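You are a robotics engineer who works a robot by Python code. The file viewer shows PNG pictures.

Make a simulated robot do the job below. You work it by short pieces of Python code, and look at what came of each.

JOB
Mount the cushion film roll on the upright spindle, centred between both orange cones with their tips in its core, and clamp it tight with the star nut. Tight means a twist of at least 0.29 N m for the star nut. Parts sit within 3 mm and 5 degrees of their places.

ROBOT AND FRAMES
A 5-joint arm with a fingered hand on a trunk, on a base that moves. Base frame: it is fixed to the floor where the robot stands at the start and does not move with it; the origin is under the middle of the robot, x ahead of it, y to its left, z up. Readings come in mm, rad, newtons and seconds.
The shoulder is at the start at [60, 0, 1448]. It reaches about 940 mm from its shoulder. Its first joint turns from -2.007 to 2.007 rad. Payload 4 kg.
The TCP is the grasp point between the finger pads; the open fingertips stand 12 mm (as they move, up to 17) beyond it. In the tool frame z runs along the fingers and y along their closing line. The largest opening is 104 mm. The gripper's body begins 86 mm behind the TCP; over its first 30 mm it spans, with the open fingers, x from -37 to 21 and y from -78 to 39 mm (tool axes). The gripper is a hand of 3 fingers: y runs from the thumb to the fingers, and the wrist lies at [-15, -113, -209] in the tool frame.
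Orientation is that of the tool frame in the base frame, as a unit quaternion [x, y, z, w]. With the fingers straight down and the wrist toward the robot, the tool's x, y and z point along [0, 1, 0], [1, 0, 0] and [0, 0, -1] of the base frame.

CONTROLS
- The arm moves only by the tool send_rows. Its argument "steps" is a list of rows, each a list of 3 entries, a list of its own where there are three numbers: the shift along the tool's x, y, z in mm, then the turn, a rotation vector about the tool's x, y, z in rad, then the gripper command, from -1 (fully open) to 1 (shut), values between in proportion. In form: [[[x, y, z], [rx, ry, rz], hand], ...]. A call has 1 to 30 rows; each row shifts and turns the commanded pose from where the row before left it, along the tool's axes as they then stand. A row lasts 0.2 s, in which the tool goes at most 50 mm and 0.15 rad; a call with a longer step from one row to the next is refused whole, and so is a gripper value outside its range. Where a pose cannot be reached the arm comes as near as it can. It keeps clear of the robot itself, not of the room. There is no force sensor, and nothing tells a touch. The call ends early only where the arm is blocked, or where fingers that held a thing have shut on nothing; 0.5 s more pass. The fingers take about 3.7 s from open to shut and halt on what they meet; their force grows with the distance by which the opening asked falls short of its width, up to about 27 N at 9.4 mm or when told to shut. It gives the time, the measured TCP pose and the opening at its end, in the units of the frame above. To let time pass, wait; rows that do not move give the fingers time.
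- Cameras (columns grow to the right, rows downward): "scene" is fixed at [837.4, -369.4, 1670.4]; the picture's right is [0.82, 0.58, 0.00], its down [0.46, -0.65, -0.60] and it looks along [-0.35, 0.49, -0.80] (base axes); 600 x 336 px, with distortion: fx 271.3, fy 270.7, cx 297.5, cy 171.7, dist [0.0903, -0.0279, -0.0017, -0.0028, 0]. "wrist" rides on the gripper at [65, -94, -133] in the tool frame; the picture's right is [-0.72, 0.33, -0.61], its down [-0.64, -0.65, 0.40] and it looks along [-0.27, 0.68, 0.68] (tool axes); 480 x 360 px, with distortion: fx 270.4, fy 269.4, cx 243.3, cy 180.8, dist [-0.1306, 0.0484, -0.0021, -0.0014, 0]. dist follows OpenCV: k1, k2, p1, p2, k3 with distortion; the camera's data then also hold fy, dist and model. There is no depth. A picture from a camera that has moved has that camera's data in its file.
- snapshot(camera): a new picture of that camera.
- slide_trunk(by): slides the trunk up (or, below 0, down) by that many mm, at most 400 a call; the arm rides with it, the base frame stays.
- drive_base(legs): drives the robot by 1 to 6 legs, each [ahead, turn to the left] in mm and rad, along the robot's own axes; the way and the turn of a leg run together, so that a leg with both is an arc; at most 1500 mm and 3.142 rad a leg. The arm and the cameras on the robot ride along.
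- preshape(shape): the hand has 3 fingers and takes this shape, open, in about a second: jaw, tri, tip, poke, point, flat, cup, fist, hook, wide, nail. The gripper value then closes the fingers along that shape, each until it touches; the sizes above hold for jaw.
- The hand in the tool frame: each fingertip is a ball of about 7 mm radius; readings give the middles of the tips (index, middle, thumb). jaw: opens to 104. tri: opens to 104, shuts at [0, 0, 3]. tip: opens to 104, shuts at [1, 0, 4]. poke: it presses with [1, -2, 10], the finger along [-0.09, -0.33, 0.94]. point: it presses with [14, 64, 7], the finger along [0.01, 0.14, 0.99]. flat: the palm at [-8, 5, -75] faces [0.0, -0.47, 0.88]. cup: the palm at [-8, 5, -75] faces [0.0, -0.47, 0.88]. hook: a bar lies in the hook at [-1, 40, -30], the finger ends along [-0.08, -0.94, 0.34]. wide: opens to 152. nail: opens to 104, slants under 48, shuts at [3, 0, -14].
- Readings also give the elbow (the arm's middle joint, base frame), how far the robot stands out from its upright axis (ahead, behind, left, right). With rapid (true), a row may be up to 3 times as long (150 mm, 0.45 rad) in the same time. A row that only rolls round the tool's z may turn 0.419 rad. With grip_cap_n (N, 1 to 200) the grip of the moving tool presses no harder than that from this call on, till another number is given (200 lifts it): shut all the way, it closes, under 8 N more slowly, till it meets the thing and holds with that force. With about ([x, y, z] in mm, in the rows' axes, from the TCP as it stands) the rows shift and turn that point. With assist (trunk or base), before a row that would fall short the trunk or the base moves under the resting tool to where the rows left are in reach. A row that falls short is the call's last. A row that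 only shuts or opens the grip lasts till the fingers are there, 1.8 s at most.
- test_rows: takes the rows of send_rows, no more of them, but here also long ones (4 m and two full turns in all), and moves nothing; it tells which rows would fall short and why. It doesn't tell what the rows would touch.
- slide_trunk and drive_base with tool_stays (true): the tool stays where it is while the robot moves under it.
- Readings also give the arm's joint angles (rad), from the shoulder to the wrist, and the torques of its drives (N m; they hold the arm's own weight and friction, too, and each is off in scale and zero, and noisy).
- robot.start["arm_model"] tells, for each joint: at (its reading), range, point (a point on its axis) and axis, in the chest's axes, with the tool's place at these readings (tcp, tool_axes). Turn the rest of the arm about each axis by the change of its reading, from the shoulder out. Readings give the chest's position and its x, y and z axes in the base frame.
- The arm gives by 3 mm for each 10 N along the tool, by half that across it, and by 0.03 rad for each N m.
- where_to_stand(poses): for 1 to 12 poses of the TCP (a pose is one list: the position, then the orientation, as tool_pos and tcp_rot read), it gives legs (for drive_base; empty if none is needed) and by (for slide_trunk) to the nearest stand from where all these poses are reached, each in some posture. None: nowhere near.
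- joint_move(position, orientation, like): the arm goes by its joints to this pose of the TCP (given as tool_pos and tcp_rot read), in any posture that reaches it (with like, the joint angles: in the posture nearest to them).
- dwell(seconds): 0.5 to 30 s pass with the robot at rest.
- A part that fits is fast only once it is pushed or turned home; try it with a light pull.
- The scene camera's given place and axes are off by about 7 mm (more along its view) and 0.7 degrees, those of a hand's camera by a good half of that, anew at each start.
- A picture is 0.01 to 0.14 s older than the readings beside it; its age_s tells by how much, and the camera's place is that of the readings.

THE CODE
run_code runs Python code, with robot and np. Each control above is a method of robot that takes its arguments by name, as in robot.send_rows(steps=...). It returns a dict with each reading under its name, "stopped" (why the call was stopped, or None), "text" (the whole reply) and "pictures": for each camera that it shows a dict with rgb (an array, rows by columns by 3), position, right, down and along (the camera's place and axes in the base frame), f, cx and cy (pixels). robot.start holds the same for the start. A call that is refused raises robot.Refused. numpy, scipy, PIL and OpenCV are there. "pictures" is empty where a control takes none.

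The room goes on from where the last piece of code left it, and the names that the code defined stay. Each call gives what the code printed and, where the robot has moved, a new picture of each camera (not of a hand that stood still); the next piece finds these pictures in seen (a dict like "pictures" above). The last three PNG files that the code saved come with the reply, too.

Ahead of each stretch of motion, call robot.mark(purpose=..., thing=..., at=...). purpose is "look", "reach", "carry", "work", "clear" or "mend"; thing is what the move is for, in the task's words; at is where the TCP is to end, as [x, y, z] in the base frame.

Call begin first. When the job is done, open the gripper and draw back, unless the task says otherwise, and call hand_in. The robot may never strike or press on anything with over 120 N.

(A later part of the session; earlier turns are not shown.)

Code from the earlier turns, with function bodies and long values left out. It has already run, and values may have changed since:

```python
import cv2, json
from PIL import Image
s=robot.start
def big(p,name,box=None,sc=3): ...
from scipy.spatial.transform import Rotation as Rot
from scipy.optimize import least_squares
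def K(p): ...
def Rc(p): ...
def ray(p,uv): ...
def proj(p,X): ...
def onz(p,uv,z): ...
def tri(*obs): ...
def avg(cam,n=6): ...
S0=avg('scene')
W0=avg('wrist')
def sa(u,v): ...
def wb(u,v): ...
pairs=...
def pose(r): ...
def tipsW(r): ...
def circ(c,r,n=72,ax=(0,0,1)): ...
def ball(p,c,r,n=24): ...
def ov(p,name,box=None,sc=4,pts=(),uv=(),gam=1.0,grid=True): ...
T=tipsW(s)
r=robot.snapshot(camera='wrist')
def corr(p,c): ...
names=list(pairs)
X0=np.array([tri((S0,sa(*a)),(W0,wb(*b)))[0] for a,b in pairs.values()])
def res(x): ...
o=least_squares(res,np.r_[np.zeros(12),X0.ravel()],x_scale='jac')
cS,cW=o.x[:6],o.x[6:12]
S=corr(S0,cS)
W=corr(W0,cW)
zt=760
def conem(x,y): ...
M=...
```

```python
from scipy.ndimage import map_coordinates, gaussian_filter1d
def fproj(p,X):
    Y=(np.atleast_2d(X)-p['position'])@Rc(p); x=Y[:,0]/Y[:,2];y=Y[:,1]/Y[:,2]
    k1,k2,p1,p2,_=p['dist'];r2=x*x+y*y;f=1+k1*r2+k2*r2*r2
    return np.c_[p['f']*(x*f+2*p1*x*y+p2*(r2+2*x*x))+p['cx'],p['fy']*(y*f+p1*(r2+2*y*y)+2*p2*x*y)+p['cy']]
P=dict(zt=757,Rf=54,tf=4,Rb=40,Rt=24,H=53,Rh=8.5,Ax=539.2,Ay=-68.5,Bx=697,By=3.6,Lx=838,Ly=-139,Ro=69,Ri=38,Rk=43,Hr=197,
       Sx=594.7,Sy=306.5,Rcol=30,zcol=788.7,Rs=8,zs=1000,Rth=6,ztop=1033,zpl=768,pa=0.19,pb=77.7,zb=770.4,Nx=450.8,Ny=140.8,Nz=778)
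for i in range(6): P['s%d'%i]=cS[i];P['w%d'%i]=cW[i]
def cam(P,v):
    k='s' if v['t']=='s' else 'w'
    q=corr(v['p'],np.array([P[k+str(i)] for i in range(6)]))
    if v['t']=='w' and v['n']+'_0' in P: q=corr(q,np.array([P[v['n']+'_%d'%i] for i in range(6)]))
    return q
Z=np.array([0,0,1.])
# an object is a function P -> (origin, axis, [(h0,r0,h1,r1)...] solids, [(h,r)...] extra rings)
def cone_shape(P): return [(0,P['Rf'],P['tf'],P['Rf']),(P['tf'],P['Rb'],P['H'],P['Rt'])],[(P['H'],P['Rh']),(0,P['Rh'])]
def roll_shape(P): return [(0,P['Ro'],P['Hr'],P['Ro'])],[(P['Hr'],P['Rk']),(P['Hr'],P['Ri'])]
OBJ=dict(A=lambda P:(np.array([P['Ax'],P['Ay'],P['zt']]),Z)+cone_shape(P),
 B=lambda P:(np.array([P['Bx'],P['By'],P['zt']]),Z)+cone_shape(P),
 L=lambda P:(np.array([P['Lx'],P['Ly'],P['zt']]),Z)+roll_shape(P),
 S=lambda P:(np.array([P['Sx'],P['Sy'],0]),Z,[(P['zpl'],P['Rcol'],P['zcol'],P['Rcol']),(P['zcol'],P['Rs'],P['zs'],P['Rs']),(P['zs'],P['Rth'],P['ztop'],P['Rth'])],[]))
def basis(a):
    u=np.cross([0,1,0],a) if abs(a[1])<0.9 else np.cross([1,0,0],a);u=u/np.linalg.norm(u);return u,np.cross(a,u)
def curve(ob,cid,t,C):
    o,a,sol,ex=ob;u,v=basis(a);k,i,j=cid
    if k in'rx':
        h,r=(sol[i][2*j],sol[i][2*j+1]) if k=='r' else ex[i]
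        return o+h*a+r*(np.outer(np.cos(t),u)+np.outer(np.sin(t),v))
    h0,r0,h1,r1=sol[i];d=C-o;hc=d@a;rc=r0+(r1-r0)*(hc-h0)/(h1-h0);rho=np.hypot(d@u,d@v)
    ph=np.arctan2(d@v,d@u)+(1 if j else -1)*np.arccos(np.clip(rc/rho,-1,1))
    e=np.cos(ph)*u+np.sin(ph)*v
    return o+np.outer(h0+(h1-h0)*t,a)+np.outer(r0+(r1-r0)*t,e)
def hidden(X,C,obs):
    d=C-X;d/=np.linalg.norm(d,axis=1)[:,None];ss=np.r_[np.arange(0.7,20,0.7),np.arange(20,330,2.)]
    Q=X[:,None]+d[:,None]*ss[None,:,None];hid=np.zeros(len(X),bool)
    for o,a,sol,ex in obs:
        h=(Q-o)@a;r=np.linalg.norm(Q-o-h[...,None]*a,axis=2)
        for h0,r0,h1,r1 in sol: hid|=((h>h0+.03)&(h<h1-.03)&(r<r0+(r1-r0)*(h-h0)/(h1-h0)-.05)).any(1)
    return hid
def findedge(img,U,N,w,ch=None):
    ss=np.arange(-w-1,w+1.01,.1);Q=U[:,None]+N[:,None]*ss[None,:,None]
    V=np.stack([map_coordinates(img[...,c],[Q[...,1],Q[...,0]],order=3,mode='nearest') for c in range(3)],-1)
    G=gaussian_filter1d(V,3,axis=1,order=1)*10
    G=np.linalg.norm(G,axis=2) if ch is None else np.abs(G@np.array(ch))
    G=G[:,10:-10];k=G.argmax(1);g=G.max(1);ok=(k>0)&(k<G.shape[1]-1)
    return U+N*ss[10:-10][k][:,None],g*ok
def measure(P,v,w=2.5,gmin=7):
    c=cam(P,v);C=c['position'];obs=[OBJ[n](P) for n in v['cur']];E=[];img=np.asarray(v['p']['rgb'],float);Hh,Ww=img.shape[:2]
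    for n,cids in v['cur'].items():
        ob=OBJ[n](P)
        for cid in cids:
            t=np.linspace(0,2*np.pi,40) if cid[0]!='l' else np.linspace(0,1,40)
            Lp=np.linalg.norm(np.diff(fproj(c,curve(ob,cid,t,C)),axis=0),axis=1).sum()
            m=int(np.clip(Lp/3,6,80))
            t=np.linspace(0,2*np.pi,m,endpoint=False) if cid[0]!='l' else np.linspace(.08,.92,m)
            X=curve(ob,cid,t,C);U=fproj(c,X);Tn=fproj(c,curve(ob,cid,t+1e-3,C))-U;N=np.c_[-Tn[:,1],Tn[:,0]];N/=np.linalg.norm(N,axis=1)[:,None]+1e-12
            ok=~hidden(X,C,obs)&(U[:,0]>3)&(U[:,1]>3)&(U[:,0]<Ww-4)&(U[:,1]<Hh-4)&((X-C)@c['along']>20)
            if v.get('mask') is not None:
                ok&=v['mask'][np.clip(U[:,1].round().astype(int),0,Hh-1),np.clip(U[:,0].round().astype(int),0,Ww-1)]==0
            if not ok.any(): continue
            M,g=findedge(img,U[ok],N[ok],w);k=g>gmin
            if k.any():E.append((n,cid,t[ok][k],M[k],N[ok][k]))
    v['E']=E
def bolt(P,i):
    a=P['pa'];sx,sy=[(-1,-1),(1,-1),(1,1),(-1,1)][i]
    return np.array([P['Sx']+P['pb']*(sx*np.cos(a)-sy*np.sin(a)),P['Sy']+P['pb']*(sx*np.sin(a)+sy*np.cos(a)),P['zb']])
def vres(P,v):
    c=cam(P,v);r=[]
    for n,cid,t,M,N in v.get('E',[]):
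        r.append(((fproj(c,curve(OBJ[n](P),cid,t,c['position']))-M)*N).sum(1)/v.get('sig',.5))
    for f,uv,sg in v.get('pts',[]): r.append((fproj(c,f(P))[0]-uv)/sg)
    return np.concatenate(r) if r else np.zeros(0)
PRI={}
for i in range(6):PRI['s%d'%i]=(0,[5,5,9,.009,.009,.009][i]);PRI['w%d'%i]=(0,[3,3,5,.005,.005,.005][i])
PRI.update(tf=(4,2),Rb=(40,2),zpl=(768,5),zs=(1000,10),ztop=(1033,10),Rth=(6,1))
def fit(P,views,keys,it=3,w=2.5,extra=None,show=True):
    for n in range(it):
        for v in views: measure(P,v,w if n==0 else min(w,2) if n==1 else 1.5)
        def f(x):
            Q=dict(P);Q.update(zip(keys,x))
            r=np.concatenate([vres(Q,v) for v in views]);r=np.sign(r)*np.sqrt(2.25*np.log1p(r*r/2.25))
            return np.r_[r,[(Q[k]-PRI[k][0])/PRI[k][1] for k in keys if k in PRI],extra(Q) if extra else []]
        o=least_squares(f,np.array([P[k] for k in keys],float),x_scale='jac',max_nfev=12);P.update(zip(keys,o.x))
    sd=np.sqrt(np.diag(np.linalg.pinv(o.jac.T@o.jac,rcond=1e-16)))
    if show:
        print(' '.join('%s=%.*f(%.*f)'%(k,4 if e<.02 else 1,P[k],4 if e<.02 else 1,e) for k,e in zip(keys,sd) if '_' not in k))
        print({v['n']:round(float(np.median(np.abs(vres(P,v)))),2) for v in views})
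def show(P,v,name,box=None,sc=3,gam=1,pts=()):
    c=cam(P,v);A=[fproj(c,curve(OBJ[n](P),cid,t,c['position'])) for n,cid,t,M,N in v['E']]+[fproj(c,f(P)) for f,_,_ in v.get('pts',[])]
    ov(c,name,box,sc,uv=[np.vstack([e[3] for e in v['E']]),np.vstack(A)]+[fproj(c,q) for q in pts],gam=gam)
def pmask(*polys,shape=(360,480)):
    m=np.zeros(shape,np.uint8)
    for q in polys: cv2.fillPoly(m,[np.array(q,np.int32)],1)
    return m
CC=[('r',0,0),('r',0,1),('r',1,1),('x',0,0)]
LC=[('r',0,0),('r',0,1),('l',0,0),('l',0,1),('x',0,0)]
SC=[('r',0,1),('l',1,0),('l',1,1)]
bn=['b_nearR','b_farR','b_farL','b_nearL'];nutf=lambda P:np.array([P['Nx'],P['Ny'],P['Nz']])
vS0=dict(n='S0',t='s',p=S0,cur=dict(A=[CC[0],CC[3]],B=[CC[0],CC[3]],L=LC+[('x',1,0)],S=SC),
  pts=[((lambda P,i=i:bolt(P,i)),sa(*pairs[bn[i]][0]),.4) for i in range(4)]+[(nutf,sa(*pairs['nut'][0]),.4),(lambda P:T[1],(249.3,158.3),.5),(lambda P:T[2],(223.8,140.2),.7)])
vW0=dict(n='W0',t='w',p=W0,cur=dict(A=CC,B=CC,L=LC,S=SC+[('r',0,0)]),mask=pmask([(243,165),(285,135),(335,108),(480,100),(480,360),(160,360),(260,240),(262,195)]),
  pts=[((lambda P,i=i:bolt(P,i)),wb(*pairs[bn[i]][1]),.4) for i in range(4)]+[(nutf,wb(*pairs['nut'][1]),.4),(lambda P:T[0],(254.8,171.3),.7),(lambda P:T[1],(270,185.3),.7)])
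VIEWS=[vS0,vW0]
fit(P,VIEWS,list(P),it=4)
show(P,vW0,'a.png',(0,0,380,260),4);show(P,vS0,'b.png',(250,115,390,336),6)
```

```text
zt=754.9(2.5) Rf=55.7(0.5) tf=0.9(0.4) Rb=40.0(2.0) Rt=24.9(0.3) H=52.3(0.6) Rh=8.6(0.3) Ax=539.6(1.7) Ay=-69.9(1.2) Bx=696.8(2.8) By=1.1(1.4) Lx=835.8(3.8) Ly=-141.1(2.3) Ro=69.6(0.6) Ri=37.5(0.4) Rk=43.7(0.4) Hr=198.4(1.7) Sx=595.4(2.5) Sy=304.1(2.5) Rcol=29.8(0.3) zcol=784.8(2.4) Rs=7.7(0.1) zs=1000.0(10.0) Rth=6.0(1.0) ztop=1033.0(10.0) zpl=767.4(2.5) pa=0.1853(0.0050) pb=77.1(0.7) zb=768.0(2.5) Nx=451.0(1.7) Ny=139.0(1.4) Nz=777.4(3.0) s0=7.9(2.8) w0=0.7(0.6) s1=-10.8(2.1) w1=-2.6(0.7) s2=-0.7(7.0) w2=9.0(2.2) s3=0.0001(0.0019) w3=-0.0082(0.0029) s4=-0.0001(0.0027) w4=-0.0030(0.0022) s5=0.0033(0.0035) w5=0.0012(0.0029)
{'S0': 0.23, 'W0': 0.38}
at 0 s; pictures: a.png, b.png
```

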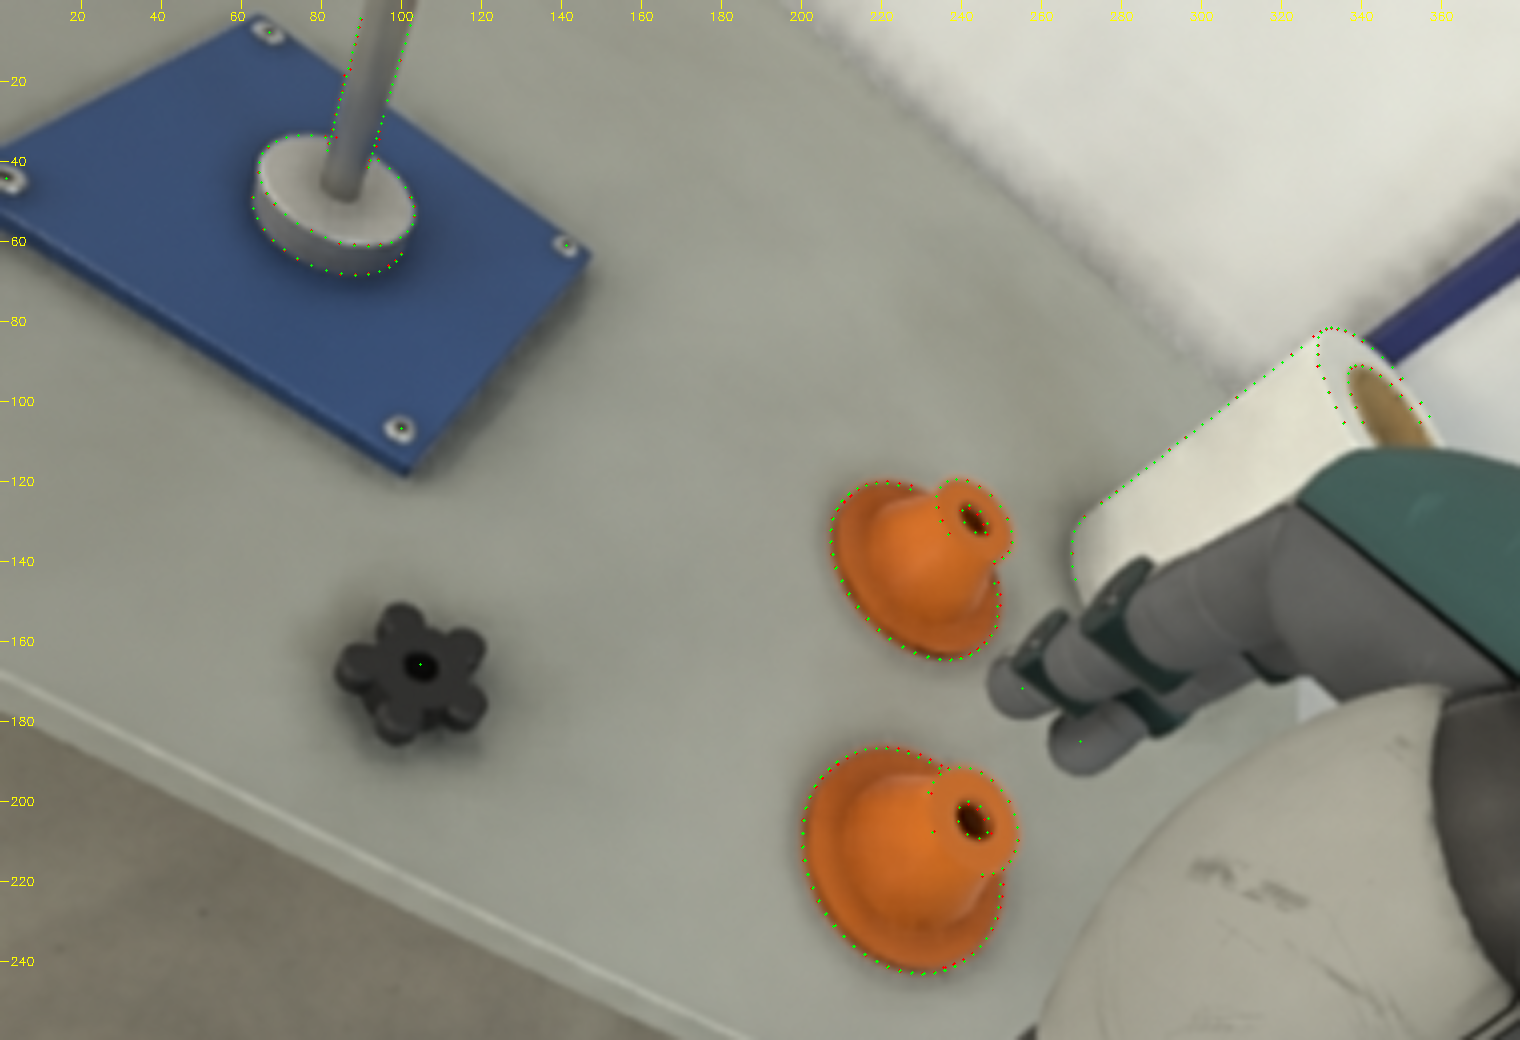

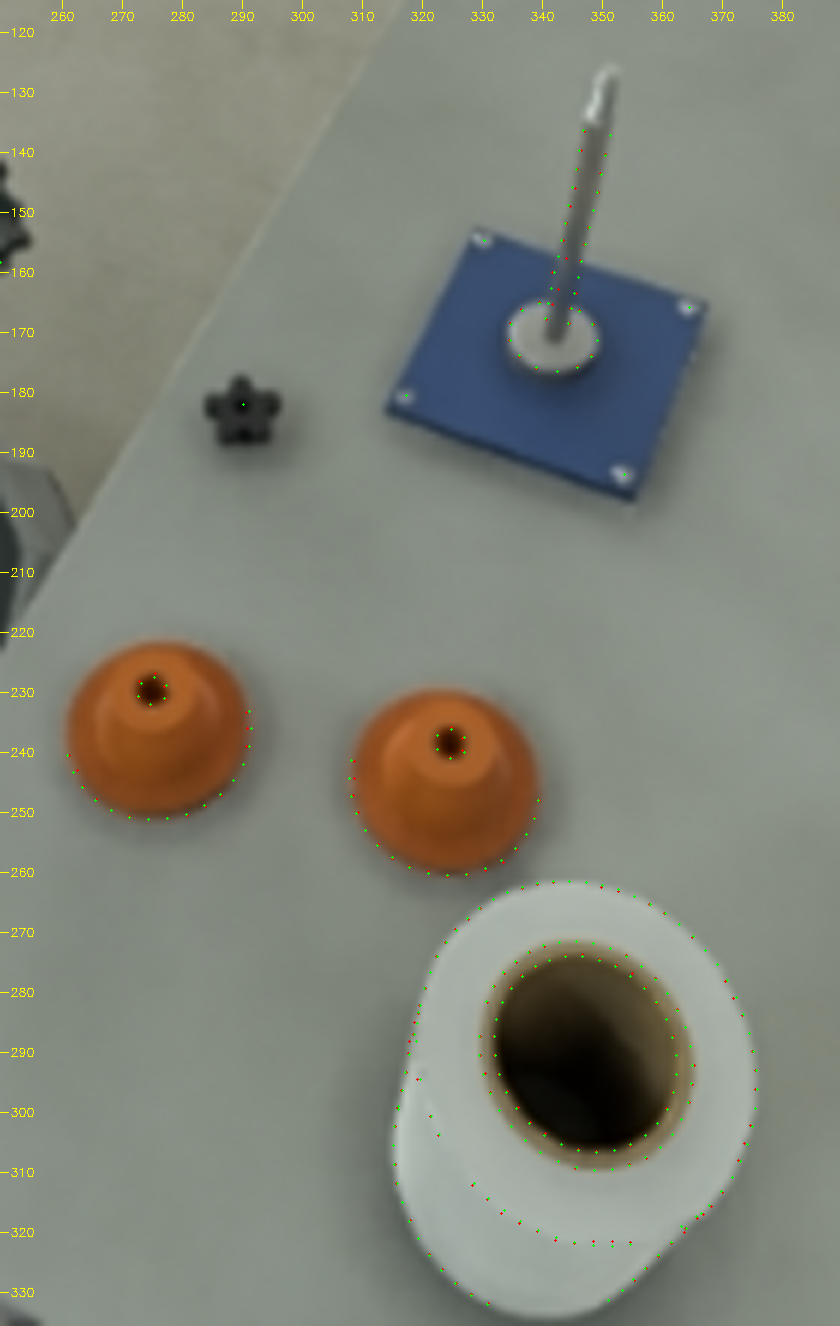

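```python
from scipy.interpolate import PchipInterpolator
from scipy.optimize import brentq
AM=s['arm_model'];R0=np.array(AM['tool_axes']).T
w_t=R0.T@(np.array(AM['point'][5])-AM['tcp']);r_t=R0.T@np.array(AM['axis'][6]);r_t/=np.linalg.norm(r_t)
print(w_t,r_t)
a0=np.arctan2(r_t[2],r_t[1]);Rd=np.array([[0,1,0],[1,0,0],[0,0,-1.]]);SH=np.array([60.,0.])
RV=lambda v:Rot.from_rotvec(v).as_matrix()
def Rloc(al,ph): return RV([0,al-a0,0])@Rd@RV(r_t*ph)
def mk(X,al,ph,pt=(0,0,0)):
    Rl=Rloc(al,ph);e=(Rl@(np.array(pt)-w_t))[1];d=np.array(X[:2])-SH
    az=np.arctan2(d[1],d[0])-np.arcsin(e/np.linalg.norm(d));R=RV([0,0,az])@Rl
    return np.array(X,float)-R@np.array(pt,float),R
def unmk(p,R):
    wv=p+R@w_t;az=np.arctan2(wv[1]-SH[1],wv[0]-SH[0]);Rl=RV([0,0,-az])@R;r=Rl@r_t;al=np.arctan2(-r[2],r[0])
    ph=Rot.from_matrix(Rloc(al,0).T@Rl).as_rotvec()@r_t
    return al,ph,r[1]
def side(beta,sg=1):
    al=np.arcsin(r_t[2]*np.sin(np.radians(beta)));ph=brentq(lambda f:Rloc(al,f)[2,1],1e-3,3.0) if Rloc(al,1e-3)[2,1]>0 else 0
    return al,sg*ph
def ik(p,R,zs):
    al,ph,_=unmk(p,R);wv=p+R@w_t;rho=np.linalg.norm(wv[:2]-SH);dz=zs-wv[2];D=np.hypot(rho,dz);l1,l2=341.4,356.6
    if D>l1+l2: return 'far %.0f'%D
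    b=np.arctan2(dz,rho);u=b-np.arccos((l1*l1+D*D-l2*l2)/2/l1/D);f=b+np.arccos((l2*l2+D*D-l1*l1)/2/l2/D)
    u0=np.arctan2(-96.1,327.6);f0=np.arctan2(315.3,-166.6)
    return np.array([D,1.176+u-u0,2.557+(f-u)-(f0-u0),-1.237+(al-f)-(a0-f0),ph])
def rows_of(start,poses,g):
    p,R=start;rows=[];g=np.broadcast_to(g,len(poses))
    for (q,Q),gi in zip(poses,g):
        rows.append([(R.T@(q-p)).tolist(),Rot.from_matrix(R.T@Q).as_rotvec().tolist(),float(gi)]);p,R=q,Q
    return rows
def path(start,wps,pt=(0,0,0),v=35,w=0.11,nmin=2):
    # wps: rows of x,y,z,al,ph for the tool point pt; smooth spline with eased ends
    p,R=start;al,ph,_=unmk(p,R);Wp=np.array([np.r_[p+R@np.array(pt),al,ph]]+[np.array(x,float) for x in wps])
    d=np.maximum(np.linalg.norm(np.diff(Wp[:,:3],axis=0),axis=1)/v,np.linalg.norm(np.diff(Wp[:,3:],axis=0),axis=1)/w)+1e-6
    f=PchipInterpolator(np.r_[0,np.cumsum(d)],Wp);tt=np.linspace(0,d.sum(),300);ps=[mk(x[:3],x[3],x[4],pt) for x in f(tt)]
    c=np.r_[0,np.cumsum([max(np.linalg.norm(b[0]-a[0])/v,Rot.from_matrix(a[1].T@b[1]).magnitude()/w)+1e-9 for a,b in zip(ps,ps[1:])])]
    n=max(nmin,int(np.ceil(c[-1]+1.8)));k=np.arange(n);sp=np.minimum(1,np.minimum(k+1,n-k)/2.8);u=np.cumsum(sp)/sp.sum()*c[-1]
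    return [mk(x[:3],x[3],x[4],pt) for x in f(np.interp(u,c,tt))]
ST=dict(cmd=pose(s),g=-1.,r=s);LOG=[]
def rep(r):
    p,R=pose(r);q,Q=ST['cmd']
    print('stop',r['stopped'],'t',r['t'],'pos',p,'err',p-q,'rot err',Rot.from_matrix(R@Q.T).as_rotvec(),'w',r['grip_width'],'\n tips',r['fingertips'],'\n q',r['joint angles'],'tq',r['joint torques'],'chest',r['chest position'])
def send(poses,g=None,quiet=False,**kw):
    g=ST['g'] if g is None else g;g=np.broadcast_to(g,len(poses))
    for i in range(0,len(poses),30):
        r=robot.send_rows(steps=rows_of(ST['cmd'],poses[i:i+30],g[i:i+30]),**kw)
        ST.update(cmd=poses[i:i+30][-1],g=float(g[i:i+30][-1]),r=r);LOG.append((ST['cmd'],{k:v for k,v in r.items() if k!='pictures'}))
        if not quiet or r['stopped']:rep(r)
        if r['stopped']: print(r['text']);ST['cmd']=pose(r);break
    return r
gw=lambda w,mx=104:1-2*w/mx
zs=1448-120
for n,X,o in [('B',[697,1,791],side(30)),('sp',[595,304,1090],side(30)),('roll',[783,-131,930],(a0-.15,0)),('rollup',[548,278,1230],(a0-.15,0)),('A',[540,-70,791],side(8)),('Aup',[595,304,1030],side(-8,-1)),('nut',[451,139,775],(a0,0)),('nutup',[595,304,1050],(a0,0))]:
    print(n,np.array(o),ik(*mk(X,*o),zs))
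print([onz(cam(P,vW0),wb(*u),P['zt']) for u in[(0,505),(350,680),(700,842)]])
print(ik(*pose(s),1448.4),unmk(*pose(s)))
```

```text
[ -15.127 -113.571 -209.205] [0.    0.602 0.799]
B [0.411 1.236] [611.522   1.762   1.221  -1.002   1.236]
sp [0.411 1.236] [423.37    0.867   2.054  -0.939   1.236]
roll [0.775 0.   ] [626.627   1.333   1.127  -0.114   0.   ]
rollup [0.775 0.   ] [427.85    0.306   2.037   0.003  -0.   ]
A [0.111 1.486] [578.864   1.981   1.401  -1.699   1.486]
Aup [-0.111 -1.655] [490.953   1.337   1.797  -1.674  -1.655]
nut [0.925 0.   ] [457.025   1.43    1.929  -0.864   0.   ]
nutup [0.925 0.   ] [506.277   0.817   1.734  -0.055   0.   ]
[array([368.532, 228.398, 754.894]), array([398.28 ,  71.084, 754.894]), array([ 438.066, -136.727,  754.894])]
[273.244   1.176   2.553  -1.232   0.013] (np.float64(0.9264270436328503), np.float64(0.012932069360944728), np.float64(-0.004385573343685276))
at 0 s; pictures: none, as the robot has not moved
```

```python
oB=side(30);XB=np.array([P['Bx'],P['By'],P['zt']+37]);gB=mk(XB,*oB)
pre=gB[0]-70*gB[1][:,2]+[0,0,10]
robot.mark(purpose='reach',thing='lower orange cone',at=gB[0].tolist())
r=robot.slide_trunk(by=-120);ST['cmd']=(ST['cmd'][0]-[0,0,120],ST['cmd'][1]);ST['r']=r;rep(r)
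SHOT={}
def shot(n,k=4):
    SHOT[n]=dict(w=avg('wrist',k),s=avg('scene',k),r={a:b for a,b in ST['r'].items() if a!='pictures'},cmd=ST['cmd']);return SHOT[n]
shot(1)
ps=path(ST['cmd'],[[520,-10,885,*side(52)],[*pre,*oB]])
t=robot.test_rows(steps=rows_of(ST['cmd'],ps,-1));print(len(ps),t['text'])
```

```text
stop None t 2.0 pos [335.6  19.6 900. ] err [0.2 0.7 0.8] rot err [ 0.001 -0.001  0.001] w 103.6 
 tips [[6.0, 57.3, 2.7], [-10.5, 58.7, 3.9], [0.3, -58.8, 1.3]] 
 q [-0.014, 1.175, 0.0, 2.559, 0.0, -1.237, 0.01] tq [-0.3, -17.49, -0.96, 1.35, 0.01, -0.9, -0.04] chest [0.0, 1.0, 1327.5]
16 every row is in reach
fingertips at the last pose, as now bent (base frame): [[685.0, -81.0, 841.0], [679.0, -86.0, 826.0], [617.0, 14.0, 836.0]]
at 2 s; pictures: scene, wrist
```

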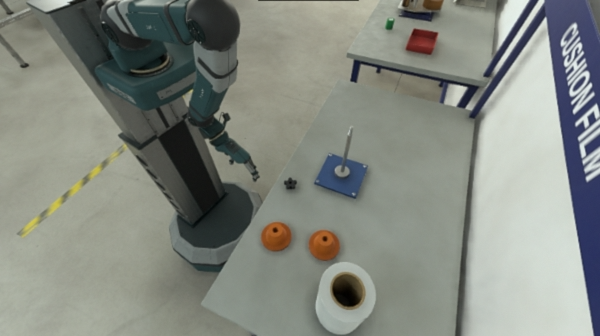

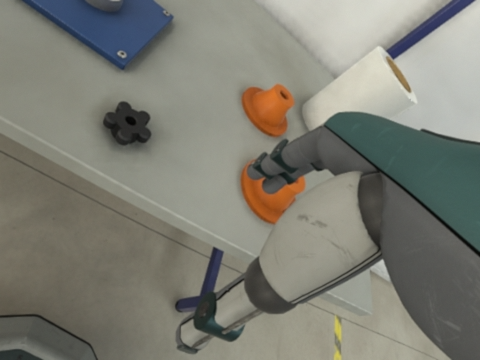

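```python
r=send(ps);shot(2)
c=corr(SHOT[2]['w'],np.array([P['w%d'%i] for i in range(6)]))
def rings(ob): 
    o,a,sol,ex=ob
    return np.vstack([circ(o+h*a,r,60,a) for h,r in [x[:2] for x in sol]+[x[2:] for x in sol]+list(ex)])
ov(c,'a.png',None,3,[rings(OBJ[n](P)) for n in 'ABL'])
ov(SHOT[1]['w'],'b.png',(60,0,220,160),6,gam=.7)
```

```text
stop None t 5.7 pos [649.5 -36.3 837.1] err [ 0.658 -0.368  0.204] rot err [ 0.003  0.002 -0.   ] w 103.7 
 tips [[6.0, 57.3, 2.7], [-10.5, 58.7, 3.9], [0.3, -58.8, 1.3]] 
 q [0.126, 1.592, 0.0, 1.56, 0.0, -1.169, 1.239] tq [0.32, -24.97, -0.6, -2.84, 0.08, -1.11, -0.08] chest [-0.1, 1.0, 1327.5]
at 6 s; pictures: scene, wrist, a.png, b.png
```

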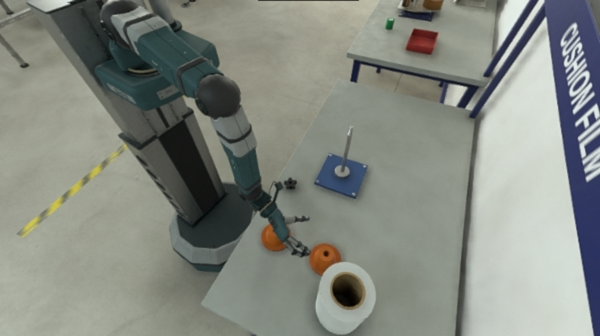

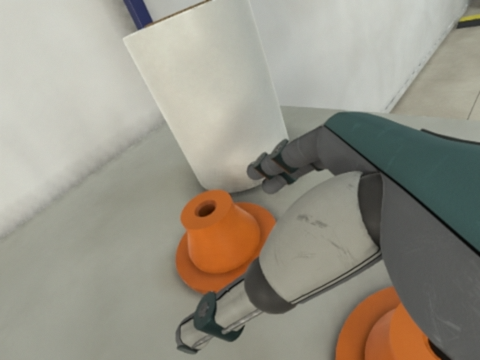

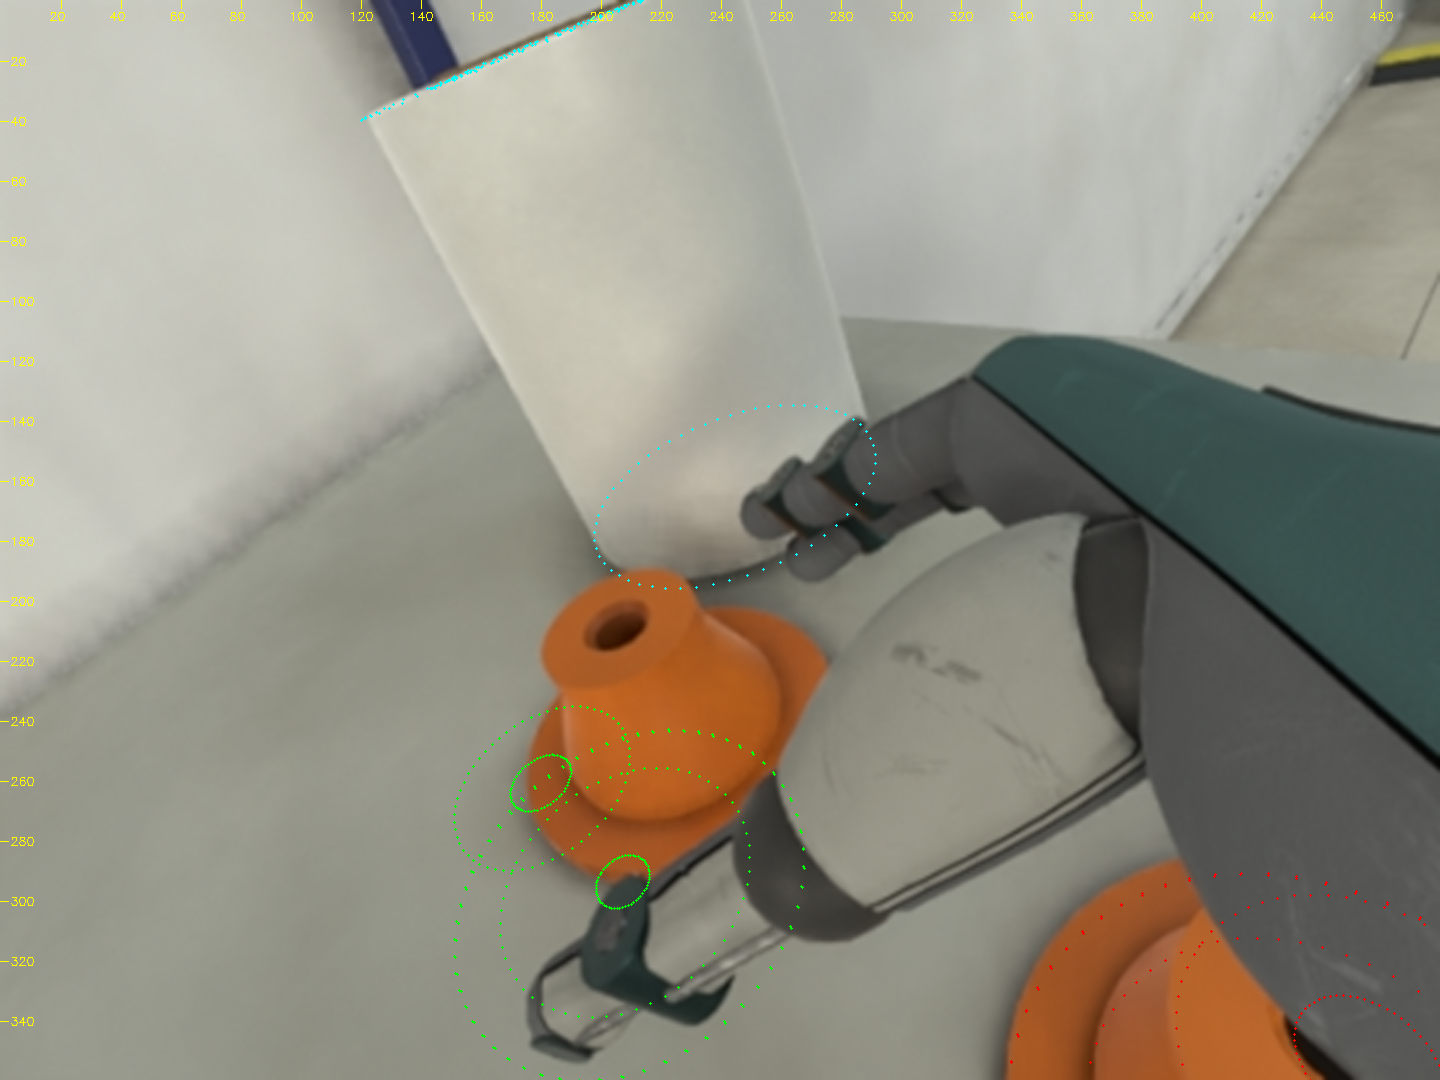

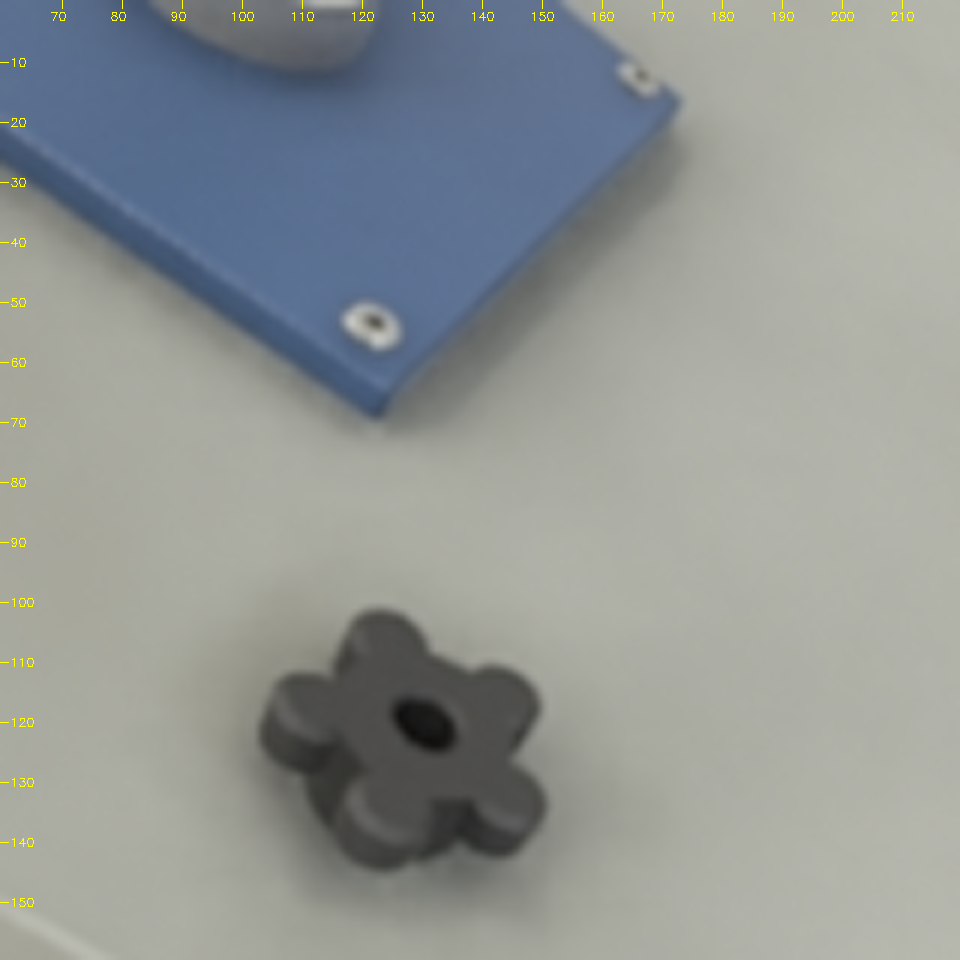

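```python
tp=np.array(s['fingertips']);print('closest planned tip to old cone top',min(np.linalg.norm(tp@R.T+p-[697,1,808],axis=1).min() for p,R in ps))
Sc=cam(P,vS0)
print(tri((c,(205.5,208)),(Sc,(325.5,253.5))))
ov(SHOT[2]['w'],'a.png',(165,175,290,305),8)
ov(SHOT[2]['s'],'b.png',(250,190,390,336),7)
```

```text
closest planned tip to old cone top 85.69966920692767
(array([726.498, -42.366, 810.702]), [0.1, 0.1])
at 6 s; pictures: a.png, b.png
```

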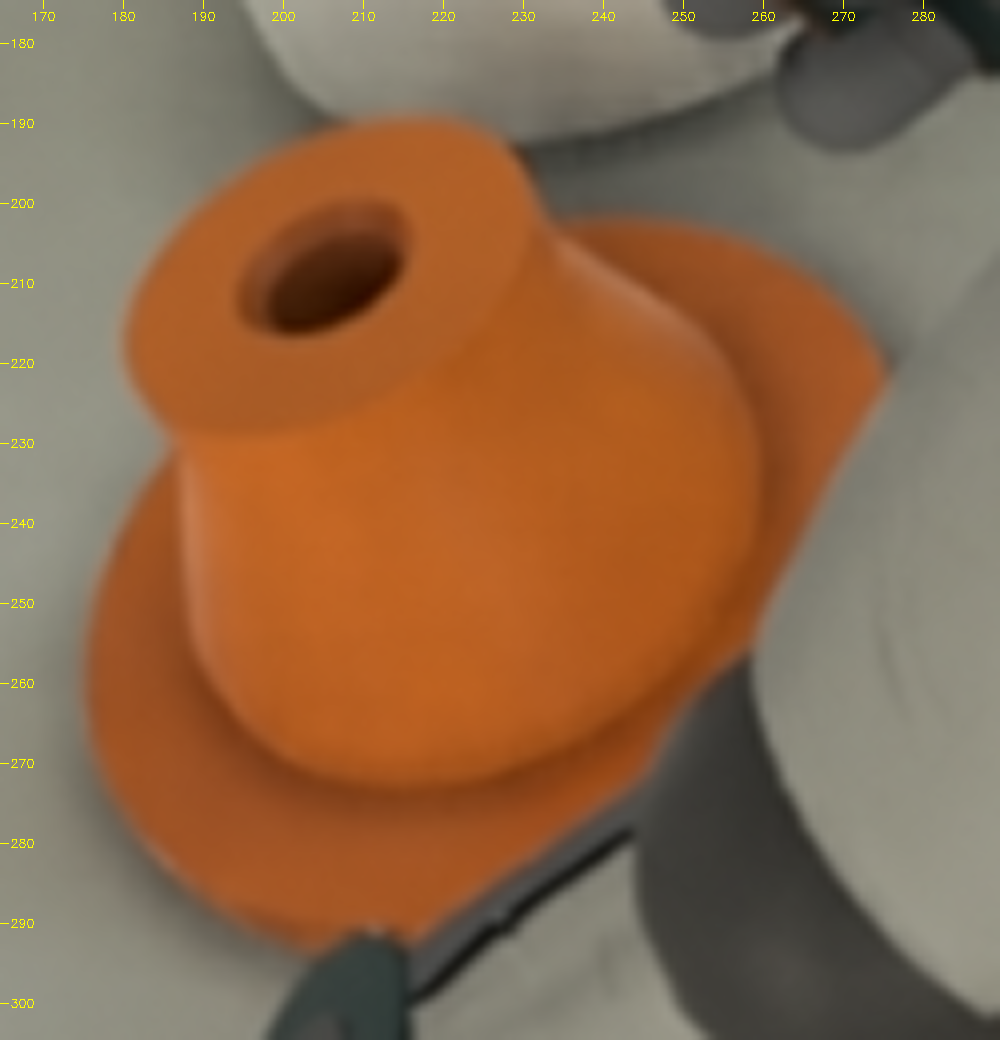

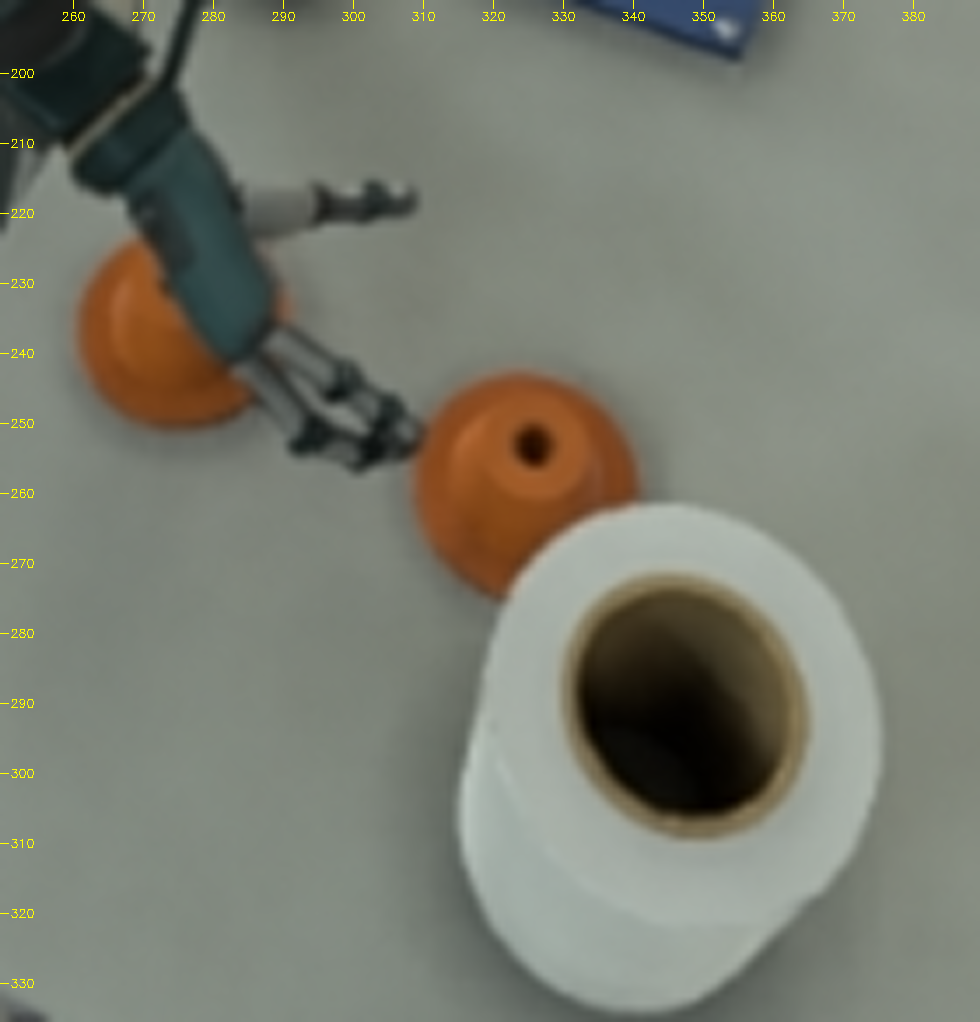

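```python
P.update(tf=5,Rb=39,h1=12,h2=45,H=55,Cx=726.5,Cy=-42.4,Rh=10,Rf=55,ce=2,Hr=200)
PRI.update(tf=(5,1),Rb=(39,2),h1=(12,6),h2=(45,5),ce=(2,1.5))
def cone_shape(P): return [(0,P['Rf'],P['tf'],P['Rf']),(P['h2'],P['Rt'],P['H'],P['Rt']),(P['h1'],P['Rb'],P['h2'],P['Rt']),(P['tf'],P['Rb'],P['h1'],P['Rb'])],[(P['H'],P['Rh']),(0,P['Rh'])]
def roll_shape(P): return [(P['ce'],P['Ro'],P['Hr']-P['ce'],P['Ro'])],[(P['Hr'],P['Rk']),(P['Hr'],P['Ri'])]
OBJ['C']=lambda P:(np.array([P['Cx'],P['Cy'],P['zt']]),Z)+cone_shape(P)
CC=[('r',0,0),('r',0,1),('r',1,1)];CN=CC+[('x',0,0),('l',1,0),('l',1,1),('l',2,0),('l',2,1),('r',3,0)]
vS0['cur'].update(A=CC[:2],B=CC[:2]);vW0['cur'].update(A=CC,B=CC)
HM=pmask([(243,165),(262,148),(285,135),(320,122),(335,108),(380,112),(480,138),(480,360),(432,360),(405,325),(380,268),(290,316),(250,335),(200,360),(170,360),(172,320),(205,287),(240,272),(243,258),(255,250),(268,222),(282,203),(262,197)])
def addv(n,t,p,cur,mask=None,pts=(),**k):
    v=dict(n=n,t=t,p=p,cur=cur,mask=mask,pts=list(pts),**k)
    if t=='w':
        for i in range(6):P[n+'_%d'%i]=0.;PRI[n+'_%d'%i]=(0,.4 if i<3 else .0015)
    return v
for i in range(6):P['W0_%d'%i]=0.;PRI['W0_%d'%i]=(0,.4 if i<3 else .0015)
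vW1=addv('W1','w',SHOT[1]['w'],dict(A=CC,B=CC,L=LC,S=[('r',0,0)]),HM,[(lambda P:bolt(P,0),(122,53.2),.4),(lambda P:bolt(P,1),(166.4,12.3),.4),(nutf,(130.3,120.3),.4)])
vW2=addv('W2','w',SHOT[2]['w'],dict(A=CC,C=CN,L=LC),HM)
vS2=addv('S2','s',SHOT[2]['s'],dict(C=CC[:2],L=[]),pmask([(290,240),(311,247),(311,257),(290,260)],shape=(336,600)))
VIEWS=[vS0,vW0,vW1,vW2,vS2]
fit(P,VIEWS,list(P),it=4,w=3.5)
show(P,vW2,'a.png',None,3);show(P,vW1,'b.png',None,3);show(P,vW2,'c.png',(165,175,290,305),8,pts=[rings(OBJ['C'](P))])
```

```text
zt=754.1(1.1) Rf=56.3(0.1) tf=1.0(0.2) Rb=40.9(0.2) Rt=25.3(0.1) H=52.3(0.3) Rh=10.8(0.1) Ax=538.9(1.2) Ay=-71.6(0.7) Bx=697.7(1.4) By=0.6(0.8) Lx=838.6(1.5) Ly=-142.3(1.1) Ro=69.8(0.2) Ri=37.8(0.2) Rk=44.1(0.2) Hr=200.2(0.5) Sx=593.3(1.8) Sy=305.2(0.9) Rcol=30.0(0.2) zcol=785.0(1.3) Rs=7.8(0.1) zs=1000.0(10.0) Rth=6.0(1.0) ztop=1033.0(10.0) zpl=767.4(1.3) pa=0.1906(0.0033) pb=77.6(0.3) zb=768.5(1.3) Nx=448.5(1.7) Ny=138.1(0.8) Nz=776.8(1.9) s0=10.3(1.7) w0=1.8(0.6) s1=-9.6(1.7) w1=0.6(0.7) s2=-9.2(2.1) w2=5.4(1.5) s3=0.0020(0.0014) w3=-0.0049(0.0013) s4=-0.0045(0.0017) w4=-0.0044(0.0016) s5=-0.0012(0.0024) w5=0.0007(0.0018) h1=2.6(0.9) h2=39.0(0.8) Cx=728.7(1.4) Cy=-40.9(0.8) ce=0.1(0.1)
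{'S0': 0.22, 'W0': 0.39, 'W1': 0.4, 'W2': 0.38, 'S2': 0.38}
at 6 s; pictures: a.png, b.png, c.png
```

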